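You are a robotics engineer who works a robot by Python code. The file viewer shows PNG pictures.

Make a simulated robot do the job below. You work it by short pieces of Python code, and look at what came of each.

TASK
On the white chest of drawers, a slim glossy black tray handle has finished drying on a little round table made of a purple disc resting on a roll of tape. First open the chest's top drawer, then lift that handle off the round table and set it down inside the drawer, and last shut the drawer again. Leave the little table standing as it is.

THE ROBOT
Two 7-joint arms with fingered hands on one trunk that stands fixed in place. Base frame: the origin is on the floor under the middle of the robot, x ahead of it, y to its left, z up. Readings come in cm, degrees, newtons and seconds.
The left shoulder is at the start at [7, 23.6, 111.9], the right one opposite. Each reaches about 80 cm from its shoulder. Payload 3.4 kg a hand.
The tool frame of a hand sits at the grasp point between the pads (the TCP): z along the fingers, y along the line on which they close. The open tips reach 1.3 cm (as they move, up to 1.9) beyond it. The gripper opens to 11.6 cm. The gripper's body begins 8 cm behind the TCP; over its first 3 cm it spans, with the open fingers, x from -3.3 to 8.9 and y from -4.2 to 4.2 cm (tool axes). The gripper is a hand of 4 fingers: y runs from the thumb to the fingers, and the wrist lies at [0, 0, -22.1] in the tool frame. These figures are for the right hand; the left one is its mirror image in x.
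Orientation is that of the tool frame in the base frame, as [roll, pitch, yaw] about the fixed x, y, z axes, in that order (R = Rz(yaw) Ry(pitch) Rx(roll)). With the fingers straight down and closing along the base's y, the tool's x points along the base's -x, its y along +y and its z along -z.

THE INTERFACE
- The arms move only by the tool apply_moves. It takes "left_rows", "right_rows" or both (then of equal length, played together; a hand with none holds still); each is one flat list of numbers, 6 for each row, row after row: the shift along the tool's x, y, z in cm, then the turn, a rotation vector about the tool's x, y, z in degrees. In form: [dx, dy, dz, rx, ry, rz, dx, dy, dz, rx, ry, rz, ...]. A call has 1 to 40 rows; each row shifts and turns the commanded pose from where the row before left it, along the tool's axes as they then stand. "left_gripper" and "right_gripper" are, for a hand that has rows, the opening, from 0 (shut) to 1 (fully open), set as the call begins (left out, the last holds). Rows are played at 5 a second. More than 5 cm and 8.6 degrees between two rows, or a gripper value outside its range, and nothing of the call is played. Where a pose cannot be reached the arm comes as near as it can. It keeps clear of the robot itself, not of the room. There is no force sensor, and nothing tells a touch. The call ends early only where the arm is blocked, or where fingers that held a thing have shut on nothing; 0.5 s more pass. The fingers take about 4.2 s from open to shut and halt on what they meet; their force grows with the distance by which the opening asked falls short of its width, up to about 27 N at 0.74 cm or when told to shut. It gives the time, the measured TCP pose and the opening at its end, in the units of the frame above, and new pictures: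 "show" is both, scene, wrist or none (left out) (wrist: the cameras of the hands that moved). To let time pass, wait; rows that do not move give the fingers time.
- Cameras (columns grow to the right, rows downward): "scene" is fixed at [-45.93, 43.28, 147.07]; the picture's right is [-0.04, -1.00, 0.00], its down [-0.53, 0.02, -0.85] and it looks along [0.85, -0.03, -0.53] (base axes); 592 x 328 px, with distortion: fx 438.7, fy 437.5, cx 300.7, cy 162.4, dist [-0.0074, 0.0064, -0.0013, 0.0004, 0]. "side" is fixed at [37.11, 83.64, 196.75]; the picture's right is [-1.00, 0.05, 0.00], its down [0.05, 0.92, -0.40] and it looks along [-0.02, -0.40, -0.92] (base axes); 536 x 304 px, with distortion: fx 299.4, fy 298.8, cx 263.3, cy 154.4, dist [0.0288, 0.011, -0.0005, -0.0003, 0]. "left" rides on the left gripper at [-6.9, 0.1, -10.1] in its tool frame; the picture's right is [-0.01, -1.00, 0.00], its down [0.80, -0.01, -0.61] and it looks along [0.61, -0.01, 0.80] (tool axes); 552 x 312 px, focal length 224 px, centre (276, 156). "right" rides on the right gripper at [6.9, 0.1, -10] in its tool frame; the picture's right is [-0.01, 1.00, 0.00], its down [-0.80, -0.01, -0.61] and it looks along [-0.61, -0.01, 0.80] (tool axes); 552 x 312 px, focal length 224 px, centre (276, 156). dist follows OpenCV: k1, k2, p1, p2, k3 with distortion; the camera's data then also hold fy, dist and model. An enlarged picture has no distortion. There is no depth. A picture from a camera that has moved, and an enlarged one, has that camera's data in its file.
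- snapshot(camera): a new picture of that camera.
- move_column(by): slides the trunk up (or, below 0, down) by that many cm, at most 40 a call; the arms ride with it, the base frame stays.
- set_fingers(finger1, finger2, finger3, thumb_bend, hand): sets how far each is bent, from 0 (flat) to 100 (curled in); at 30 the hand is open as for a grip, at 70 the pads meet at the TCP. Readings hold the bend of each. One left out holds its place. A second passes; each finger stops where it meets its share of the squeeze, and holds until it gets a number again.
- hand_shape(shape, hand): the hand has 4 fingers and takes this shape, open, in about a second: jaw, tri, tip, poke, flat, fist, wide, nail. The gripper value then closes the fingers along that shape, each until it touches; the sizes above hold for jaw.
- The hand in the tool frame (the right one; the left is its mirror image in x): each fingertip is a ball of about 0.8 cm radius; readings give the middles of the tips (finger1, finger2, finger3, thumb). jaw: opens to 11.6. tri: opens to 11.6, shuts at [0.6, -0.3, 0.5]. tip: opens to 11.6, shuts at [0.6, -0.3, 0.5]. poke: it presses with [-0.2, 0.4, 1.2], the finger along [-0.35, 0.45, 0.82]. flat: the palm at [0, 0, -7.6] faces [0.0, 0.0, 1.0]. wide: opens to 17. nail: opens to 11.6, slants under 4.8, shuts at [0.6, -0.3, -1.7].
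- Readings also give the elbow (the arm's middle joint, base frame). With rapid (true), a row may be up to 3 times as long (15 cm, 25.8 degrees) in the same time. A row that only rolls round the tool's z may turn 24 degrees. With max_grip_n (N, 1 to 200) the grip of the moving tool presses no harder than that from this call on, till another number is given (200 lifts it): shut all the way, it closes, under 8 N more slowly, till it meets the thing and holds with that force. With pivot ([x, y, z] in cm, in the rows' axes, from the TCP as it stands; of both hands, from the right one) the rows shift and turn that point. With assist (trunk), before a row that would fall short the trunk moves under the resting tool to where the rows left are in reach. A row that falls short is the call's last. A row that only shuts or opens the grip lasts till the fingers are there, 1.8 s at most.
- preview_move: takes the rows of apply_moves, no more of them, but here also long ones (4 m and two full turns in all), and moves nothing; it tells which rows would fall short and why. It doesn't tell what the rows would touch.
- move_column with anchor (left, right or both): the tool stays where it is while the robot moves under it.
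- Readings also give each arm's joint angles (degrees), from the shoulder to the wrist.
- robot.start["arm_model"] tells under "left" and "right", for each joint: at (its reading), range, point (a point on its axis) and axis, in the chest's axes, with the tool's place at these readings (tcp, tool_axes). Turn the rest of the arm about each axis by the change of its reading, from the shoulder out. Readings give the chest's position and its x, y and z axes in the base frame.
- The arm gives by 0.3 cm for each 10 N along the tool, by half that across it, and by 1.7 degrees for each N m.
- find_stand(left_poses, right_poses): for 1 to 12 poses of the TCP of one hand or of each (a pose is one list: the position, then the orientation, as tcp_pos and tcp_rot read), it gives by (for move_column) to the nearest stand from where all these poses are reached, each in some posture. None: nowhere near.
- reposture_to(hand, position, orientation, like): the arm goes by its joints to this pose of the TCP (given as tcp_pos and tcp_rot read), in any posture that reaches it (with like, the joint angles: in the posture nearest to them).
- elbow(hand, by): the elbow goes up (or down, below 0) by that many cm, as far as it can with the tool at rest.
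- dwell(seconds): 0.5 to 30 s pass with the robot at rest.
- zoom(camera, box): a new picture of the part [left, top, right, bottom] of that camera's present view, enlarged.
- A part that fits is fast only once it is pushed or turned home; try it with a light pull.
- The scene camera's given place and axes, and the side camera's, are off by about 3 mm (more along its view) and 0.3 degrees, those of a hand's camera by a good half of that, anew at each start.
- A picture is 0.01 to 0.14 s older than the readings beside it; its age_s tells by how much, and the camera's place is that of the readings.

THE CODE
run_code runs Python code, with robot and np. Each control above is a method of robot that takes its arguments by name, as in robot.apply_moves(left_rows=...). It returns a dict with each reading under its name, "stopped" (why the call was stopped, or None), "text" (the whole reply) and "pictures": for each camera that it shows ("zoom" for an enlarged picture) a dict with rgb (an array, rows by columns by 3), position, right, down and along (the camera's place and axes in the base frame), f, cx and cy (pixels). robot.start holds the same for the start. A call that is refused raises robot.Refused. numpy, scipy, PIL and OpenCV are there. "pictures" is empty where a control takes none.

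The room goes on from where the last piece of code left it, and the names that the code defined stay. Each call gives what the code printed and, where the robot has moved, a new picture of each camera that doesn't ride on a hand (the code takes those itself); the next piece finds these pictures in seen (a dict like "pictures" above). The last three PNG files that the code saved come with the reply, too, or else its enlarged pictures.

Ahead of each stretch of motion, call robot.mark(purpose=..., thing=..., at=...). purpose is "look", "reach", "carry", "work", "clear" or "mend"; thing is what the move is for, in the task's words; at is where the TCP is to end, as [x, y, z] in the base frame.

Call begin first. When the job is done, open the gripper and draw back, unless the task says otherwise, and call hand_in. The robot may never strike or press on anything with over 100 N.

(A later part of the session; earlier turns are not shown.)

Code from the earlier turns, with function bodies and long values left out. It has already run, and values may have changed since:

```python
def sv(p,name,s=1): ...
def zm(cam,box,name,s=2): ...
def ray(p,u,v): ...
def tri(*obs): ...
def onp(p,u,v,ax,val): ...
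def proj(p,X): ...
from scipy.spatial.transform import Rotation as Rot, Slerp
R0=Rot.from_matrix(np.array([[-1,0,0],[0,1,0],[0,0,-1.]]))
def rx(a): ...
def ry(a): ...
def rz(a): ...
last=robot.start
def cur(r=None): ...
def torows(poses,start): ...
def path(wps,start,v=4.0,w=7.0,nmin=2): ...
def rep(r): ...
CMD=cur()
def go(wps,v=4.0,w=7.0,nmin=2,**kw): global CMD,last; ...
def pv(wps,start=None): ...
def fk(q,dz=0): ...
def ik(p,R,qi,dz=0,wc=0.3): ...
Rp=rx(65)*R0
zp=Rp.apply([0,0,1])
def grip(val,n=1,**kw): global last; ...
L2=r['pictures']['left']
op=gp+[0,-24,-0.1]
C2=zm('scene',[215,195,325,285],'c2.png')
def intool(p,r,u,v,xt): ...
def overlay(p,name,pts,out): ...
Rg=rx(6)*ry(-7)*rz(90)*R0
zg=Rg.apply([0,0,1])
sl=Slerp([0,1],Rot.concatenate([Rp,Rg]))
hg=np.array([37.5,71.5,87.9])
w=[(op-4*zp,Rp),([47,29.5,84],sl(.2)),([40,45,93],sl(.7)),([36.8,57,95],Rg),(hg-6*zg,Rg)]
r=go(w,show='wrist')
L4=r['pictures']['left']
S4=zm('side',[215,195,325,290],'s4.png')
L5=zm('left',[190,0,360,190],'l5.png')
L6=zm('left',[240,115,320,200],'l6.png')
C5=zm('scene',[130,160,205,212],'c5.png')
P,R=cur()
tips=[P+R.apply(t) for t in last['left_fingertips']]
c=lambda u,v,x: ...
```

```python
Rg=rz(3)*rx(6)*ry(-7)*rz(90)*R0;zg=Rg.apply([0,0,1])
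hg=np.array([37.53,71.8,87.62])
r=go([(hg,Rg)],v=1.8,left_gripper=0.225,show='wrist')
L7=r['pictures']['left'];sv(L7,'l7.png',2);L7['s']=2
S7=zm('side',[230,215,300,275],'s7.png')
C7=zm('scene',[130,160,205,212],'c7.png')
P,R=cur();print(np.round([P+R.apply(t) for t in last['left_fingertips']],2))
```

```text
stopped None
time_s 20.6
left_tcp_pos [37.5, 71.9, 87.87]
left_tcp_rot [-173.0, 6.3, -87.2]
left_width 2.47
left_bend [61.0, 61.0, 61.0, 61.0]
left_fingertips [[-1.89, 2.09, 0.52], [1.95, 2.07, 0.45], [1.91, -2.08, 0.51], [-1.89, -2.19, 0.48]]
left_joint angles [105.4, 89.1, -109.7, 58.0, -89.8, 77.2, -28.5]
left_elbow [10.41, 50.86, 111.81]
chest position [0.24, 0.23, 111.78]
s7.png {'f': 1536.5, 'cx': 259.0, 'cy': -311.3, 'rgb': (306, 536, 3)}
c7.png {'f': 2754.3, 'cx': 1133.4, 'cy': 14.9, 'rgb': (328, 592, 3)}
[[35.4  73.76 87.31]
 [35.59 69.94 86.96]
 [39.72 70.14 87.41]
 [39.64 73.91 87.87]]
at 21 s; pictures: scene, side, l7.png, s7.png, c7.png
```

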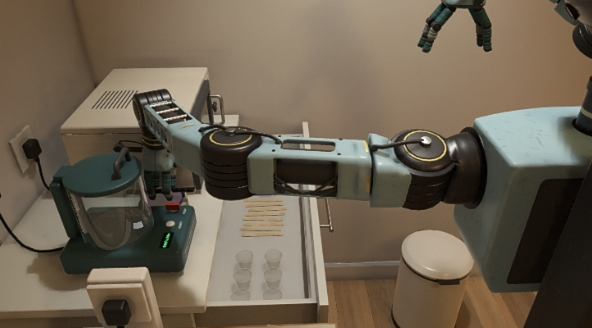

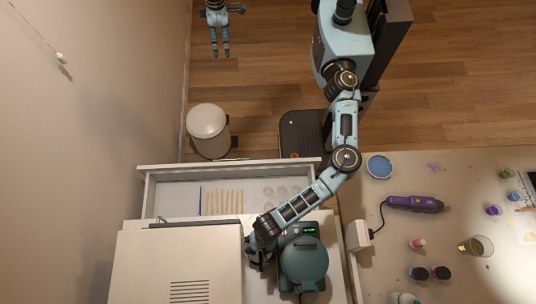

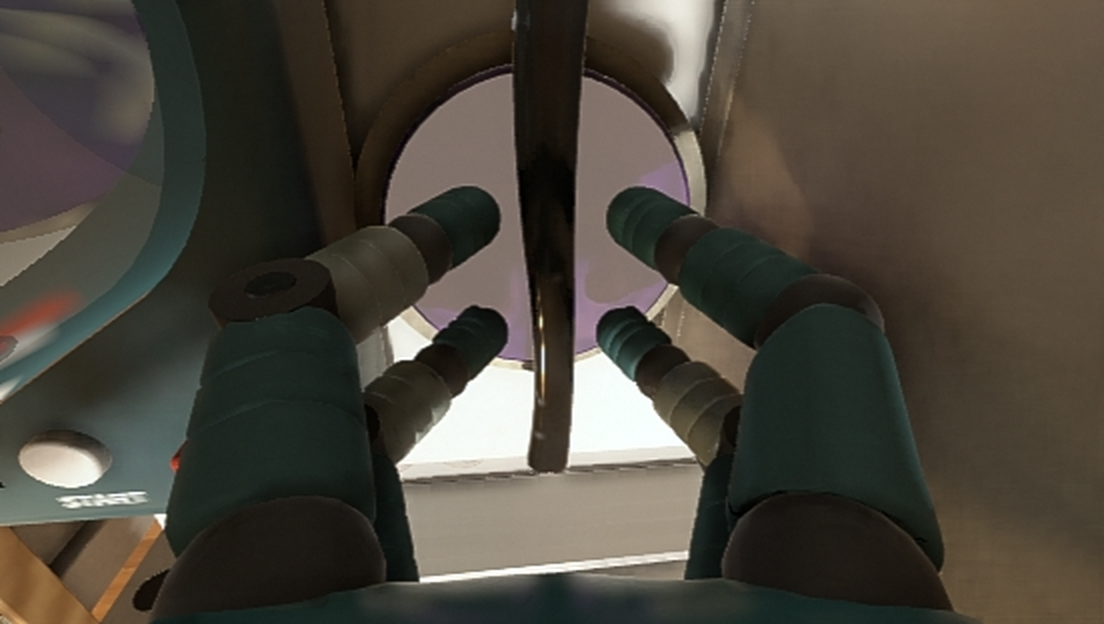

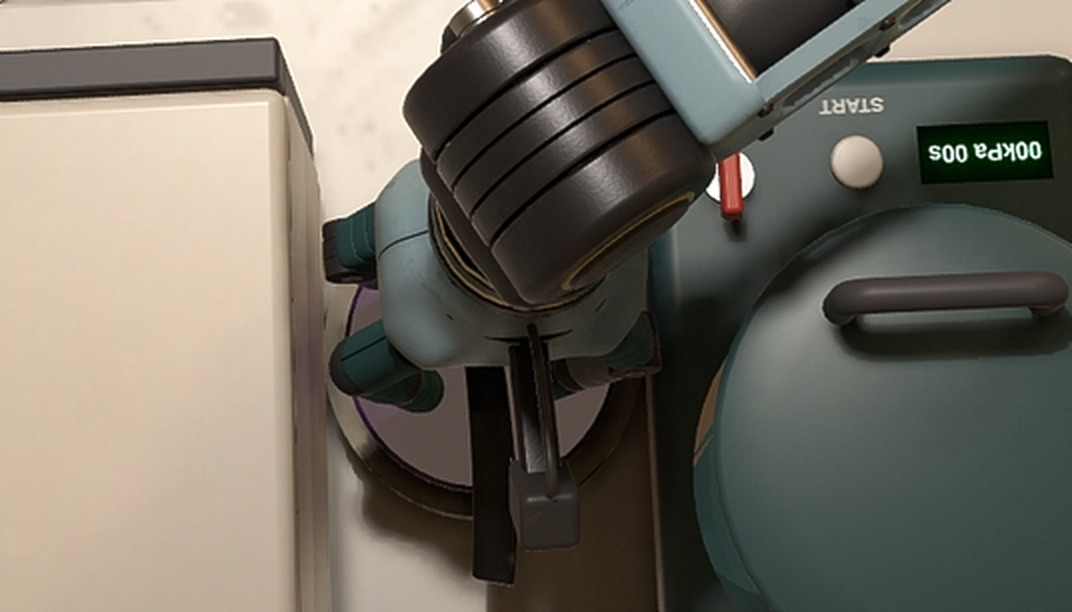

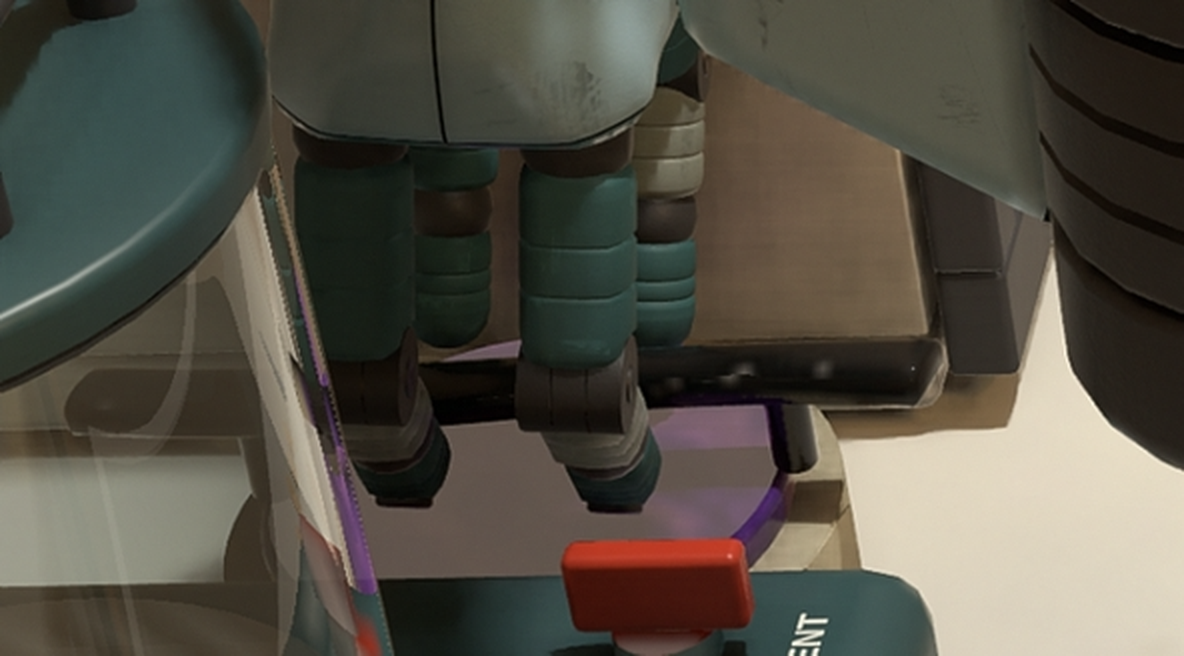

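```python
r=grip(0,max_grip_n=7,show='wrist')
L8=r['pictures']['left'];sv(L8,'l8.png',2);L8['s']=2
C8=zm('scene',[130,160,205,212],'c8.png')
print(r['text'][:300])
```

```text
stopped None
time_s 21.8
left_tcp_pos [37.49, 71.89, 87.86]
left_tcp_rot [-173.0, 6.2, -87.3]
left_width 0.83
left_bend [66.0, 67.0, 67.0, 68.0]
left_fingertips [[-1.95, 1.4, 0.51], [1.89, 1.17, 0.56], [1.85, -1.16, 0.41], [-1.92, -1.08, 0.5]]
left_joint angles [105.5, 89.1, -109.7, 58.0, -89.8, 77.3, -28.5]
left_elbow [10.41, 50.86, 111.81]
chest position [0.25, 0.24, 111.78]
c8.png {'f': 2754.3, 'cx': 1133.4, 'cy': 14.9, 'rgb': (328, 592, 3)}
time_s: 21.8
left_tcp_pos: [37.49, 71.89, 87.86]
left_tcp_rot: [-173.0, 6.2, -87.3]
left_width: 0.83
left_shape: jaw
left_bend: [66.0, 67.0, 67.0, 68.0]
left_fingertips: [[-1.95, 1.4, 0.51], [1.89, 1.17, 0.56], [1.85, -1.16, 0.41], [-1.92, -1.08, 0.5]]
left_joint angles: [105.5, 89.1, -109.7, 58.0,
at 22 s; pictures: scene, side, l8.png, c8.png
```

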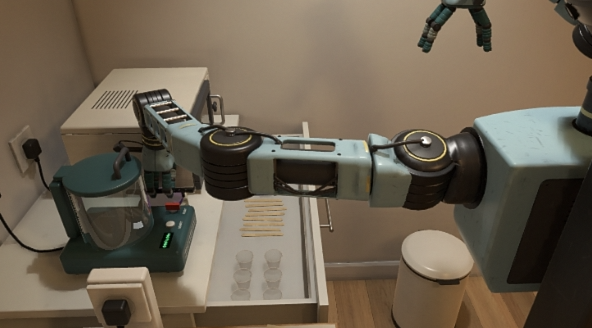

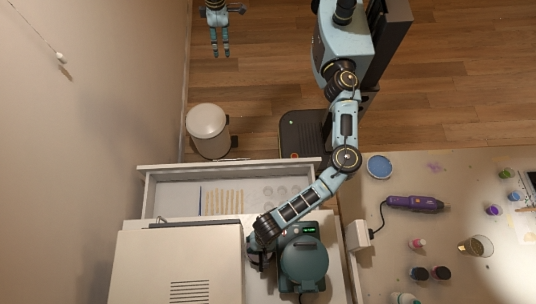

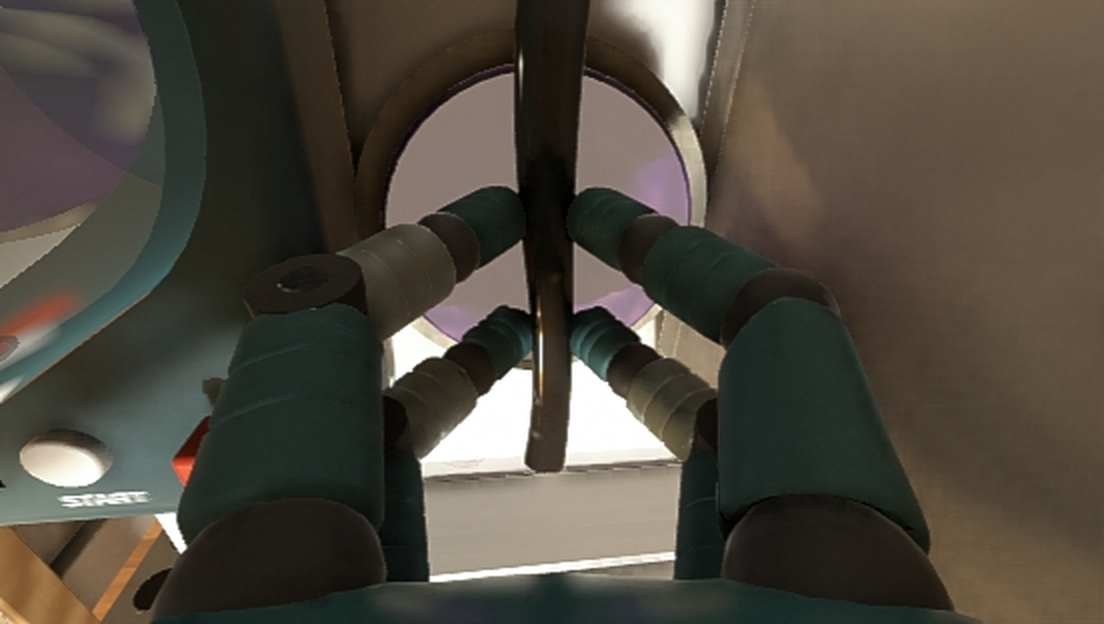

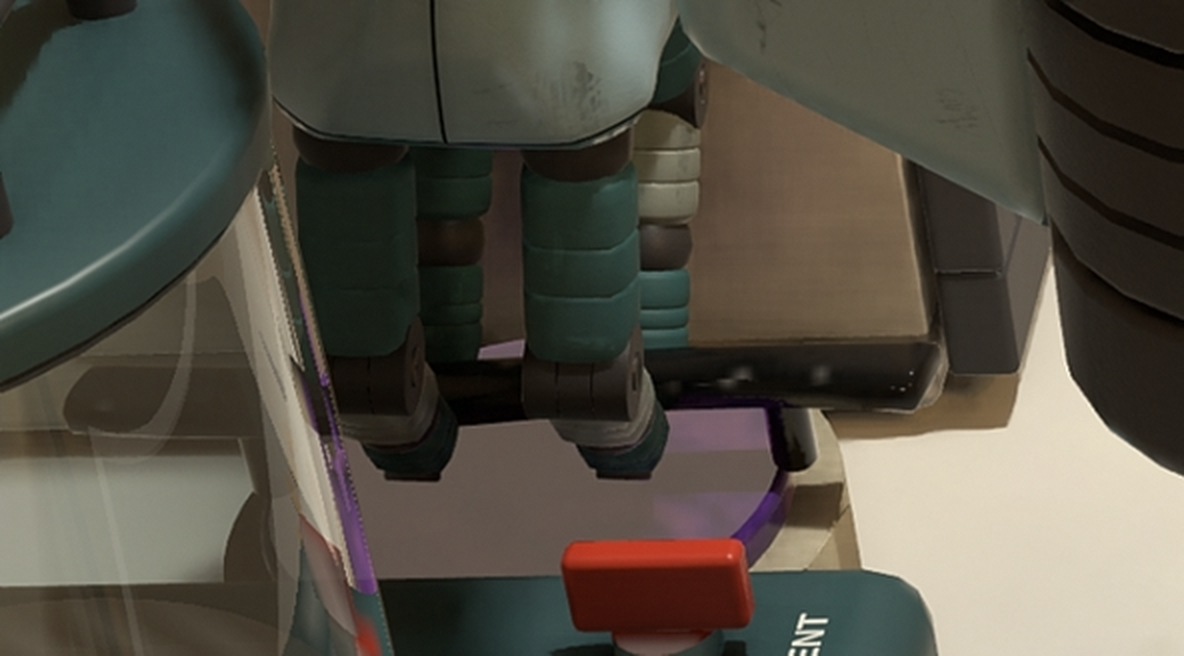

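```python
robot.mark(purpose='carry',thing="slim glossy black tray handle",at=[40.2,48.3,69.6])
r=go([(hg+[-0.3,-0.2,4],Rg)],v=1.3,show='wrist')
L9=r['pictures']['left'];sv(L9,'l9.png',2);L9['s']=2
C9=zm('scene',[130,160,205,212],'c9.png')
```

```text
stopped None
time_s 23.5
left_tcp_pos [37.3, 71.62, 91.77]
left_tcp_rot [-172.9, 6.3, -87.2]
left_width 0.83
left_bend [66.0, 67.0, 67.0, 68.0]
left_fingertips [[-1.95, 1.4, 0.51], [1.93, 1.2, 0.39], [1.85, -1.16, 0.41], [-1.92, -1.08, 0.5]]
left_joint angles [109.0, 90.4, -104.4, 60.0, -94.7, 84.6, -28.1]
left_elbow [9.6, 51.09, 111.91]
chest position [0.24, 0.23, 111.78]
c9.png {'f': 2754.3, 'cx': 1133.4, 'cy': 14.9, 'rgb': (328, 592, 3)}
at 23 s; pictures: scene, side, l9.png, c9.png
```

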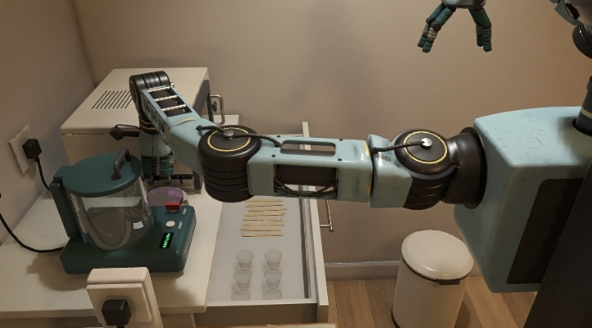

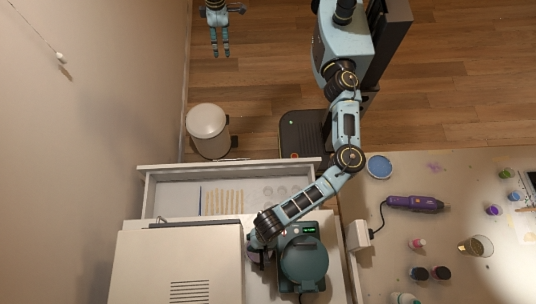

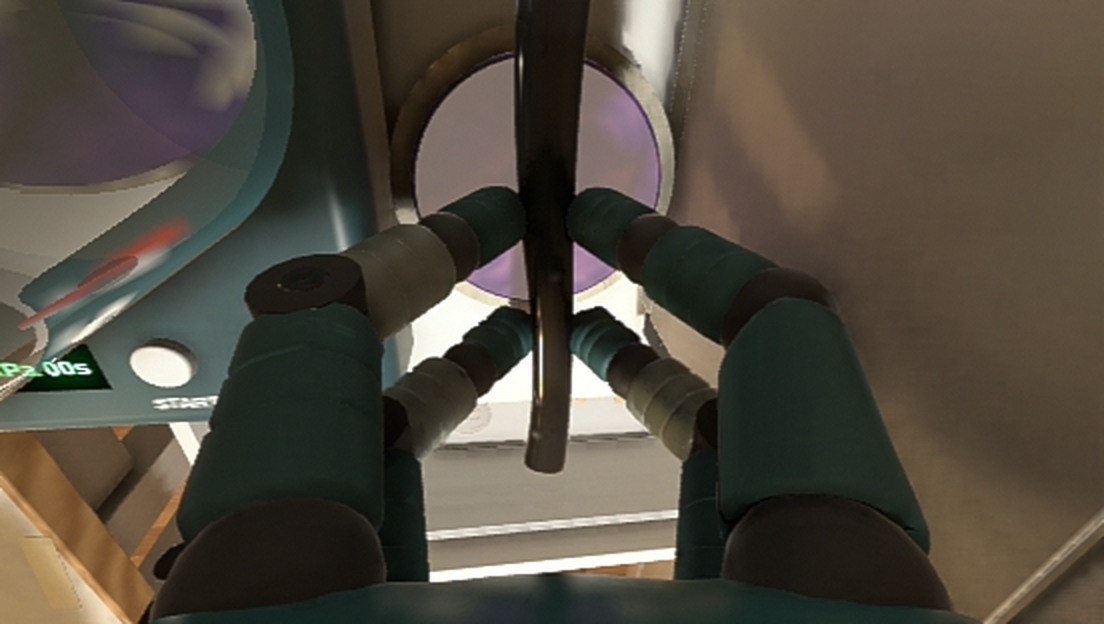

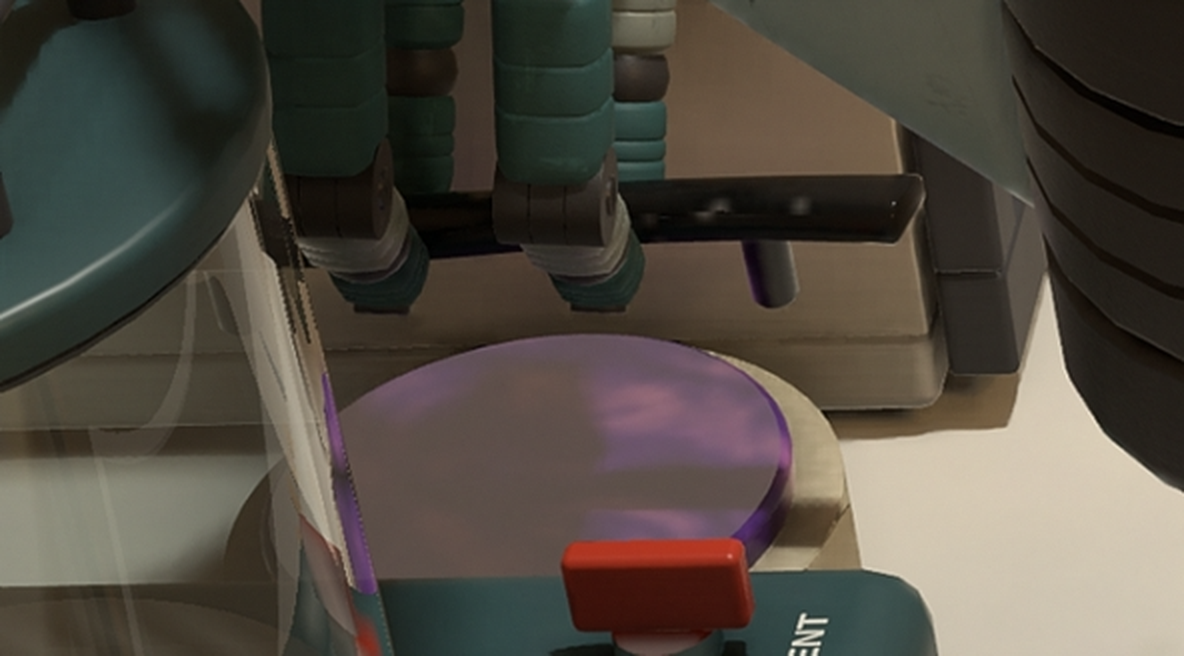

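```python
w=[([37.3,56,91.6],Rg),([39.9,48.3,86],Rg),([40.1,48.3,72.5],Rg)]
ps=path(w,CMD,v=3)
t=robot.preview_move(left_rows=torows(ps+[([40.1,48.3,69.3],Rg)],CMD))['text'];print(t)
if t.startswith('every'):
    r=go(w,v=3,show='wrist')
    L10=r['pictures']['left'];sv(L10,'l10.png',2);L10['s']=2
    S10=zm('side',[215,155,305,225],'s10.png')
    C10=zm('scene',[215,195,325,285],'c10.png')
```

```text
every row is in reach
left fingertips at the last pose, as now bent (base frame): [[38.7, 50.3, 69.0], [39.1, 46.5, 68.7], [41.4, 46.6, 69.0], [41.2, 50.4, 69.3]]
stopped None
time_s 27.7
left_tcp_pos [40.3, 48.39, 72.65]
left_tcp_rot [-172.9, 5.9, -87.2]
left_width 0.59
left_bend [66.0, 68.0, 67.0, 69.0]
left_fingertips [[-1.95, 1.4, 0.51], [1.93, 1.2, 0.39], [1.85, -1.16, 0.41], [-1.92, -1.08, 0.5]]
left_joint angles [89.1, 85.5, -119.9, 100.8, -106.4, 55.4, 24.8]
left_elbow [11.61, 50.92, 110.27]
chest position [0.25, 0.18, 111.81]
s10.png {'f': 1310.2, 'cx': 282.3, 'cy': -2.9, 'rgb': (306, 536, 3)}
c10.png {'f': 1591.1, 'cx': 407.5, 'cy': -118.7, 'rgb': (328, 592, 3)}
at 28 s; pictures: scene, side, l10.png, s10.png, c10.png
```

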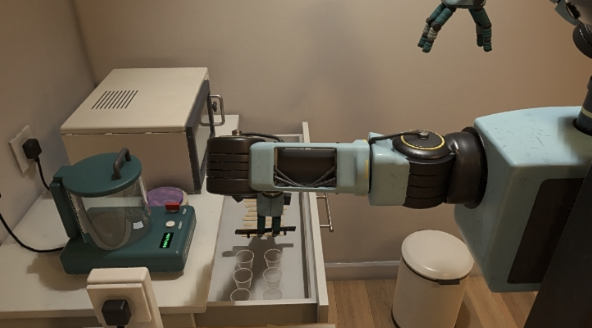

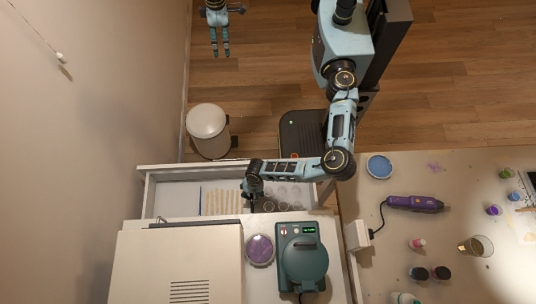

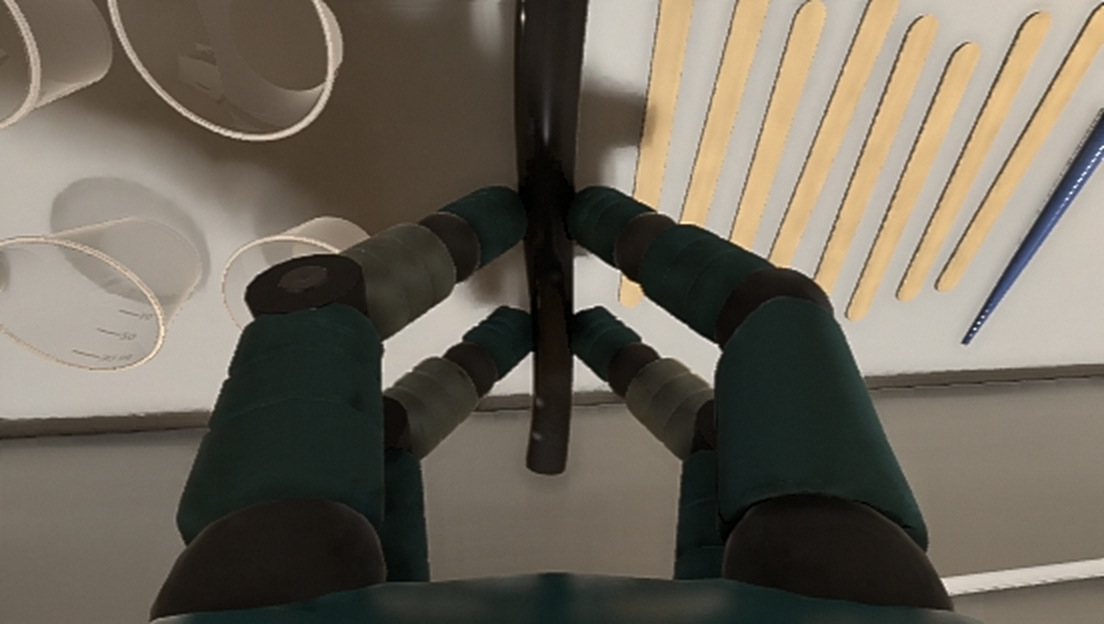

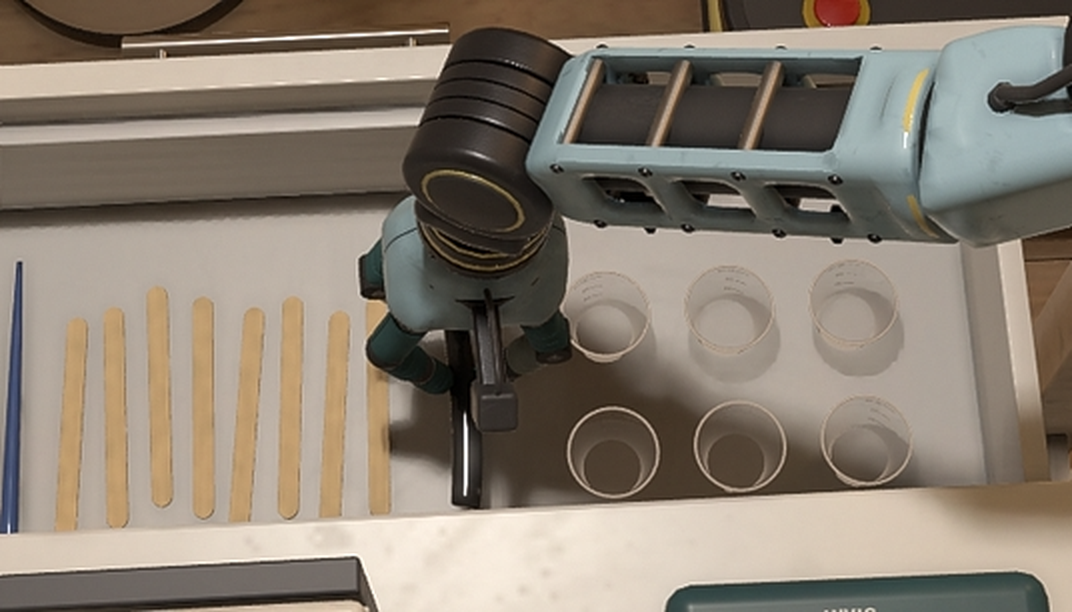

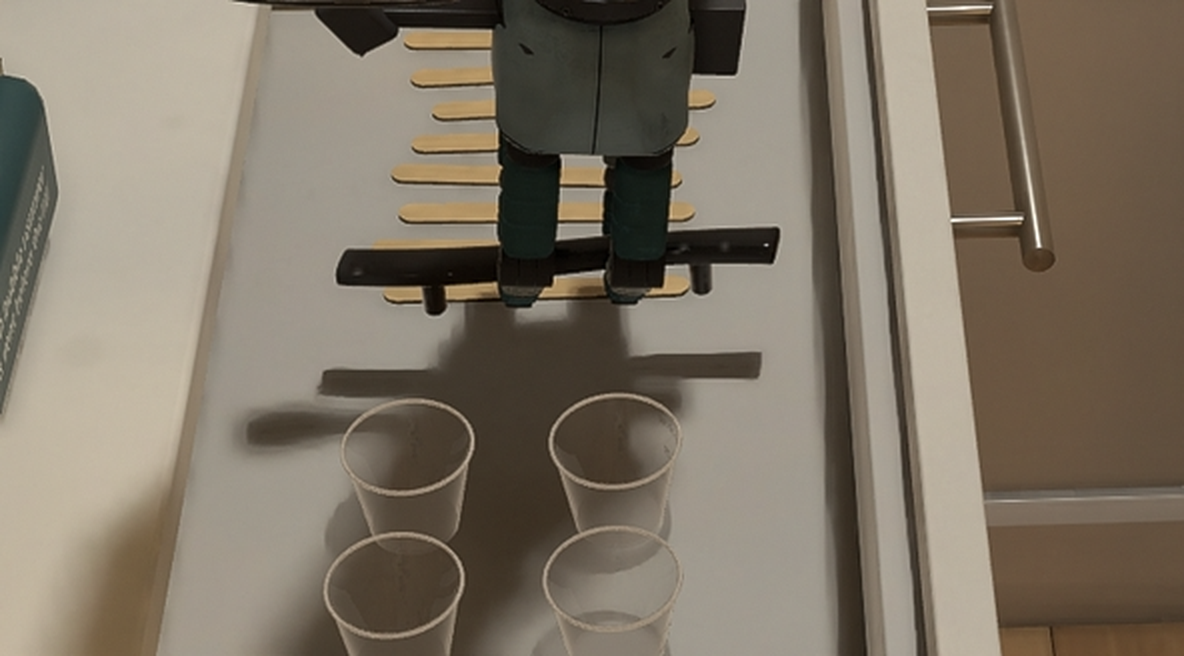

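```python
C11=zm('scene',[228,210,303,250],'c11.png')
P,R=cur()
tips=[P+R.apply(t) for t in last['left_fingertips']]
print([proj(C11,t) for t in tips])
k=C10['f']/C5['f'];du,dv=19*k,9.5*k
print('stick1',tri((L10,628,306),(L6,665,549)),tri((L10,628,306),(C2,689+du,285+dv)),tri((L10,628,306),(L6,665,549),(C2,689+du,285+dv)))
print('stick3 far',tri((L10,815,0),(C2,399+du,212+dv)))
print('stick6',tri((L10,855,319),(C2,715+du,99+dv)),tri((L10,969,42),(C2,432+du,111+dv)))
print('len by hand cam',[np.linalg.norm(onp(L10,855,319,2,z)-onp(L10,969,42,2,z)) for z in (66.8,67.2,67.6)],np.linalg.norm(onp(S10,157,287,2,67.2)-onp(S10,162,507,2,67.2)))
print('ends',onp(C10,778+du,245+dv,0,40.55),onp(C10,340+du,268+dv,0,40.2),tri((L10,546,470),(C10,778+du,245+dv)))
print('feet',onp(C10,702+du,289+dv,0,40.5),onp(C10,435+du,310+dv,0,40.2))
print([onp(L10,u,v,2,72.1) for u,v in [(551,5),(547,200),(552,350),(546,470)]])
```

```text
c11.png {'f': 3457.4, 'cx': 573.8, 'cy': -370.7, 'rgb': (328, 592, 3)}
[array([524.3, 403.1]), array([764.9, 393.9]), array([755.9, 286. ]), array([526. , 287.9])]
stick1 (array([44.45, 44.26, 66.93]), [0.16, 0.16]) (array([44.26, 44.43, 67.13]), [0.05, 0.05]) (array([44.4 , 44.38, 67.08]), [0.16, 0.17, 0.02])
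stick3 far (array([48.76, 55.56, 67.24]), [0.05, 0.05])
stick6 (array([55.79, 43.3 , 66.87]), [0.01, 0.01]) (array([54.98, 54.7 , 67.16]), [0.06, 0.06])
len by hand cam [np.float64(11.544578814318001), np.float64(11.25394153174789), np.float64(10.983778948977442)] 11.38569277646292
ends [40.55 41.16 72.24] [40.2  56.65 71.96] (array([40.12, 41.15, 72.67]), [0.05, 0.05])
feet [40.5  43.89 70.31] [40.2  53.43 69.89]
[array([39.8 , 54.74, 72.1 ]), array([39.88, 50.64, 72.1 ]), array([40.22, 45.92, 72.1 ]), array([40.24, 40.39, 72.1 ])]
at 28 s; pictures: c11.png
```

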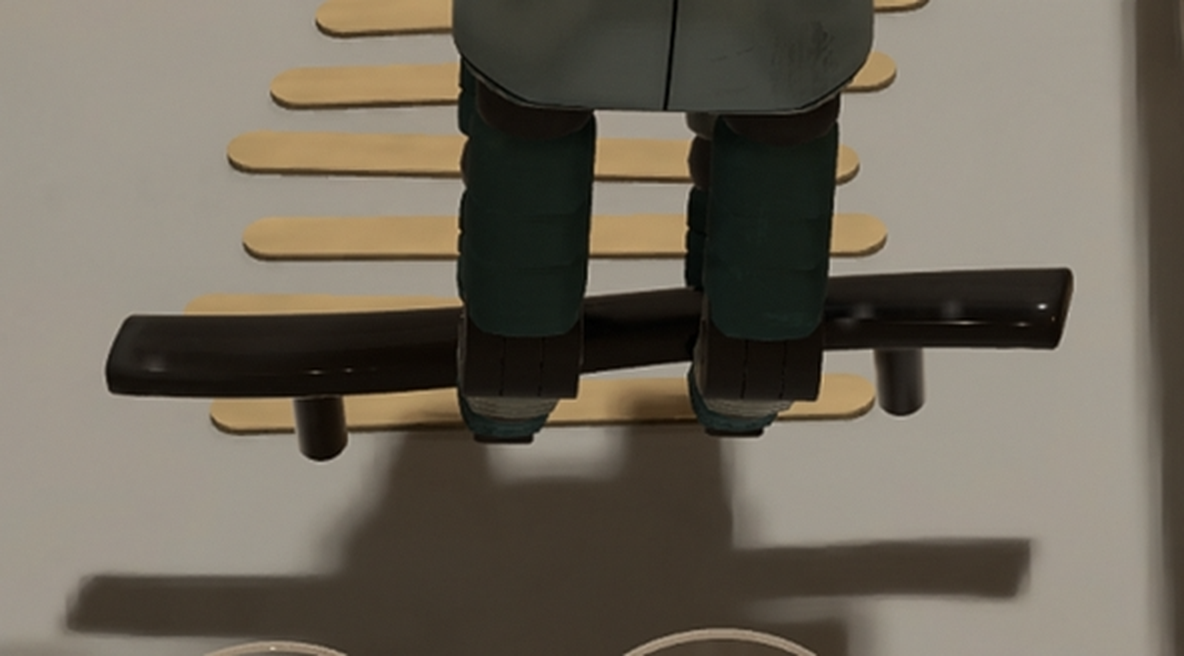

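```python
Rpl=rx(2)*Rg
pl=np.array([40.1,48.3,69.25])
r=go([(pl,Rpl)],v=1.0,show='wrist')
L12=r['pictures']['left'];sv(L12,'l12.png',2);L12['s']=2
C12=zm('scene',[228,218,303,258],'c12.png')
```

```text
stopped None
time_s 29.4
left_tcp_pos [40.15, 48.41, 69.4]
left_tcp_rot [-172.9, 8.1, -87.1]
left_width 0.59
left_bend [66.0, 68.0, 67.0, 69.0]
left_fingertips [[-1.95, 1.4, 0.51], [1.93, 1.2, 0.39], [1.85, -1.16, 0.41], [-1.92, -1.08, 0.5]]
left_joint angles [84.7, 80.9, -121.7, 97.5, -110.0, 50.6, 29.8]
left_elbow [13.94, 50.29, 109.72]
chest position [0.26, 0.17, 111.81]
c12.png {'f': 3457.4, 'cx': 573.8, 'cy': -434.1, 'rgb': (328, 592, 3)}
at 29 s; pictures: scene, side, l12.png, c12.png
```

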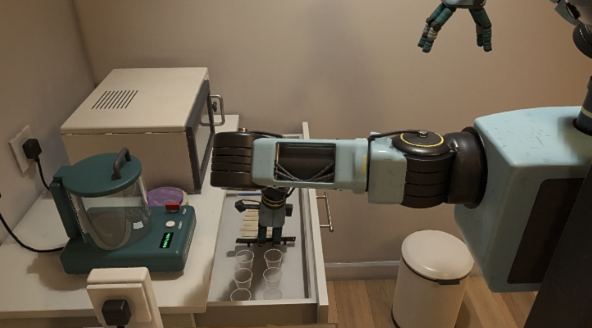

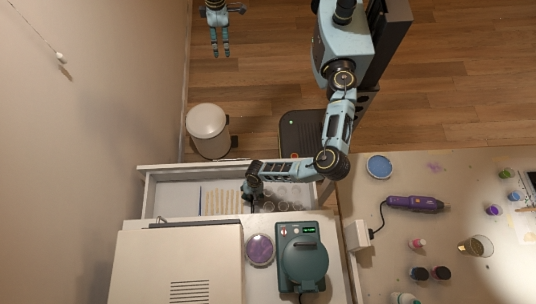

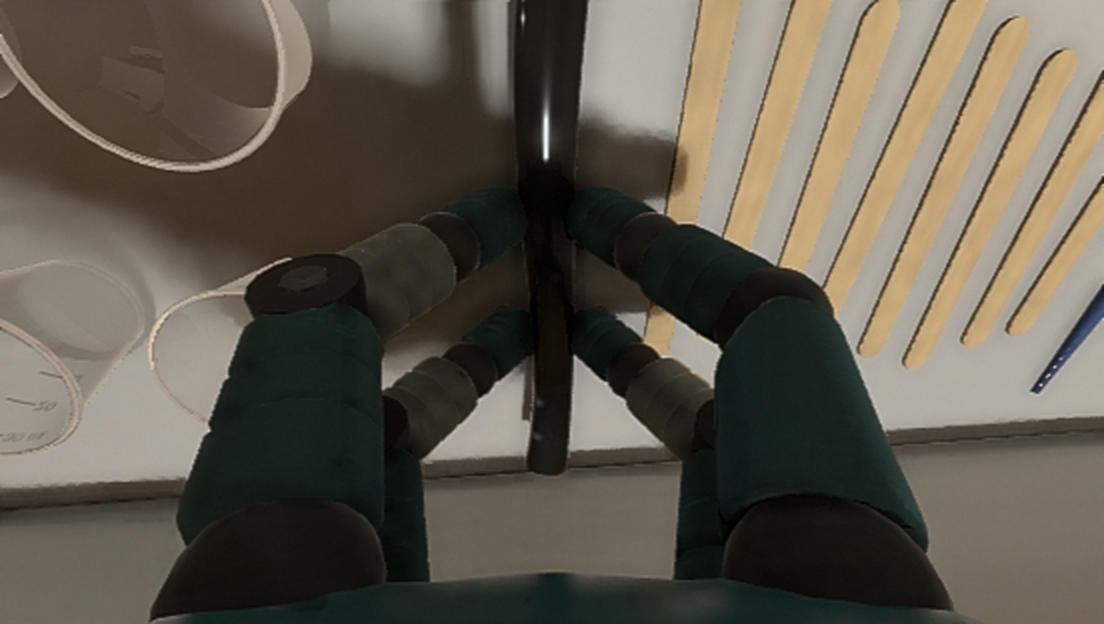

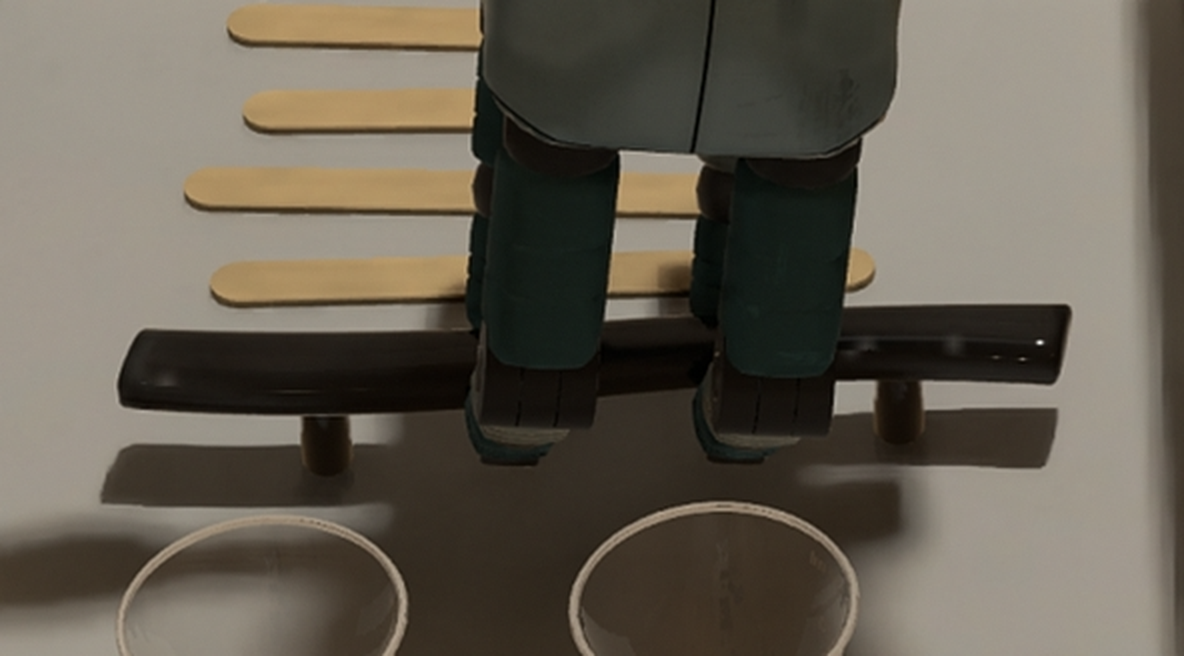

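```python
pl=pl+[0,0,-0.15]
r=go([(pl,Rpl)],v=1.0)
robot.mark(purpose='clear',thing="slim glossy black tray handle",at=[40.0,47.5,84.0])
r=grip(0.225,show='wrist')
L13=r['pictures']['left'];sv(L13,'l13.png',2);L13['s']=2
C13=zm('scene',[228,218,303,258],'c13.png')
```

```text
stopped None
time_s 30.2
left_tcp_pos [40.11, 48.33, 69.25]
left_tcp_rot [-172.9, 8.0, -87.1]
left_width 0.59
left_bend [66.0, 68.0, 67.0, 69.0]
left_fingertips [[-1.95, 1.4, 0.51], [1.93, 1.2, 0.39], [1.85, -1.16, 0.41], [-1.92, -1.08, 0.5]]
left_joint angles [84.5, 80.8, -121.8, 97.5, -110.0, 50.4, 29.8]
left_elbow [13.94, 50.29, 109.72]
chest position [0.32, 0.17, 111.68]
stopped None
time_s 31.3
left_tcp_pos [40.14, 48.32, 69.3]
left_tcp_rot [-172.9, 8.1, -87.1]
left_width 2.76
left_bend [61.0, 61.0, 61.0, 60.0]
left_fingertips [[-1.92, 2.23, 0.41], [1.87, 2.17, 0.52], [1.9, -2.08, 0.47], [-1.9, -2.15, 0.43]]
left_joint angles [84.4, 80.7, -121.8, 97.5, -110.2, 50.3, 30.0]
left_elbow [13.94, 50.29, 109.72]
chest position [0.33, 0.17, 111.68]
c13.png {'f': 3457.4, 'cx': 573.8, 'cy': -434.1, 'rgb': (328, 592, 3)}
at 31 s; pictures: scene, side, l13.png, c13.png
```

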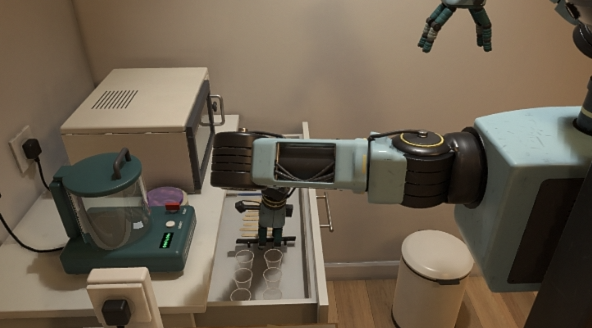

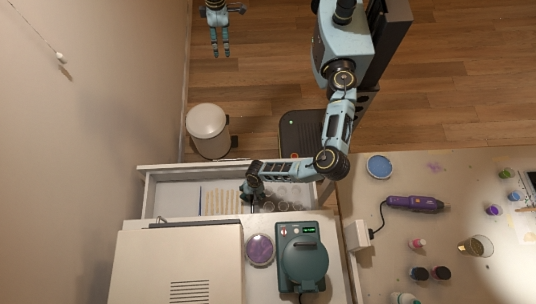

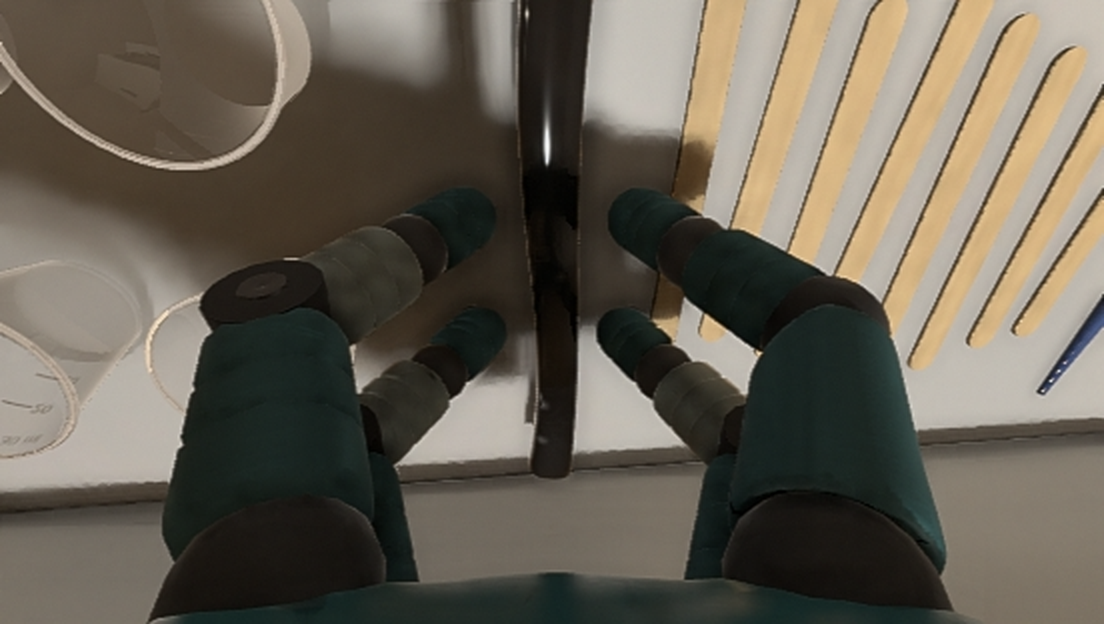

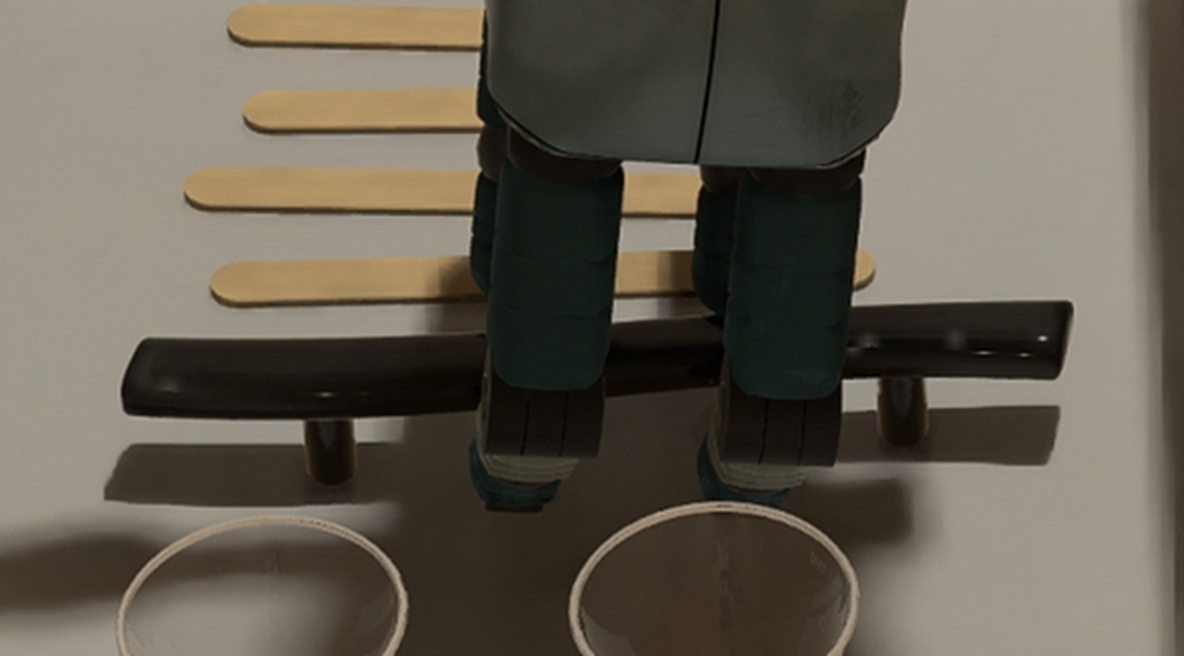

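```python
sl=Slerp([0,1],Rot.concatenate([Rp,Rpl]))
up=(np.array([39.9,47.8,77.0]),Rpl)
w=[([41,44,85],sl(.85)),([44.5,34,86],sl(.45)),([47.5,30.5,80],sl(.12)),([48.4,32,75.4],Rp)]
ps=path([up],CMD,v=3)+path(w,up)
for p,R in ps:
    pts=[p+R.apply([x,y,z]) for x in(-1.9,1.9) for y,z in((2.2,.5),(-2.2,.5),(4.4,-4),(-4.4,-4))]+[p+R.apply([-8.5,0,-11])]
    d=min(np.hypot(max(35.7-q[1],q[1]-37.7,0),max(q[2]-79.8,0)) for q in pts)
    print(np.round(p,1),round(d-1.05,1),end='; ')
t=robot.preview_move(left_rows=torows(ps+[([48.4,45,75.4],Rp),([48.4,58.5,75.4],Rp),([46,44,82],Rp)],CMD))['text'];print(t)
if t.startswith('every'):
    go([up],v=3)
    robot.mark(purpose='reach',thing="the chest's top drawer",at=[48.4,32.0,75.4])
    r=go(w,left_gripper=0.0,max_grip_n=200,show='wrist')
    L14=r['pictures']['left'];sv(L14,'l14.png',2);L14['s']=2
    C14=zm('scene',[215,175,375,285],'c14.png')
    S14=zm('side',[195,135,315,225],'s14.png')
```

```text
[40.1 48.2 70. ] 6.9; [40.  48.1 71.7] 6.8; [40.  48.  74.4] 6.6; [39.9 47.9 76.1] 6.5; [39.9 47.8 77. ] 6.4; [40.  47.3 78.4] 6.2; [40.3 46.2 81.4] 5.6; [40.8 44.6 84.5] 5.2; [41.3 43.  85.2] 4.2; [41.8 41.3 85.5] 3.4; [42.4 39.5 85.7] 3.2; [42.9 37.8 85.8] 3.2; [43.5 36.2 85.9] 3.4; [44.1 34.9 86. ] 3.9; [44.6 33.8 86. ] 4.4; [45.2 32.9 85.6] 4.3; [45.8 32.  84.6] 4.0; [46.4 31.2 83.3] 4.0; [46.9 30.7 81.8] 3.7; [47.5 30.5 80.1] 2.9; [47.9 30.9 78.1] 2.1; [48.3 31.6 76.3] 1.6; [48.4 32.  75.4] 1.3; every row is in reach
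left fingertips at the last pose, as now bent (base frame): [[47.9, 45.3, 84.0], [44.1, 45.4, 83.9], [44.1, 43.6, 80.1], [47.9, 43.5, 80.0]]
stopped None
time_s 32.8
left_tcp_pos [39.97, 47.93, 77.12]
left_tcp_rot [-172.8, 8.1, -87.1]
left_width 2.66
left_bend [61.0, 61.0, 61.0, 61.0]
left_fingertips [[-1.92, 2.09, 0.32], [1.87, 2.17, 0.52], [1.9, -2.08, 0.47], [-1.9, -2.1, 0.49]]
left_joint angles [90.9, 89.9, -113.9, 107.5, -108.7, 64.8, 26.0]
left_elbow [9.5, 51.07, 110.44]
chest position [0.32, 0.18, 111.68]
stopped None
time_s 37.1
left_tcp_pos [48.37, 31.88, 75.63]
left_tcp_rot [114.9, 0.1, 179.9]
left_width 0.0
left_bend [70.0, 71.0, 71.0, 70.0]
left_fingertips [[-1.9, 0.92, 0.5], [1.92, 0.69, 0.42], [1.89, -0.6, 0.43], [-1.89, -0.37, 0.43]]
left_joint angles [81.6, 14.8, -131.9, 70.7, -114.2, 104.2, -24.3]
left_elbow [33.46, 28.77, 105.79]
chest position [0.37, 0.2, 111.75]
c14.png {'f': 1302.4, 'cx': 313.0, 'cy': -37.7, 'rgb': (328, 592, 3)}
s14.png {'f': 1018.5, 'cx': 295.9, 'cy': 65.9, 'rgb': (306, 536, 3)}
at 37 s; pictures: scene, side, l14.png, c14.png, s14.png
```

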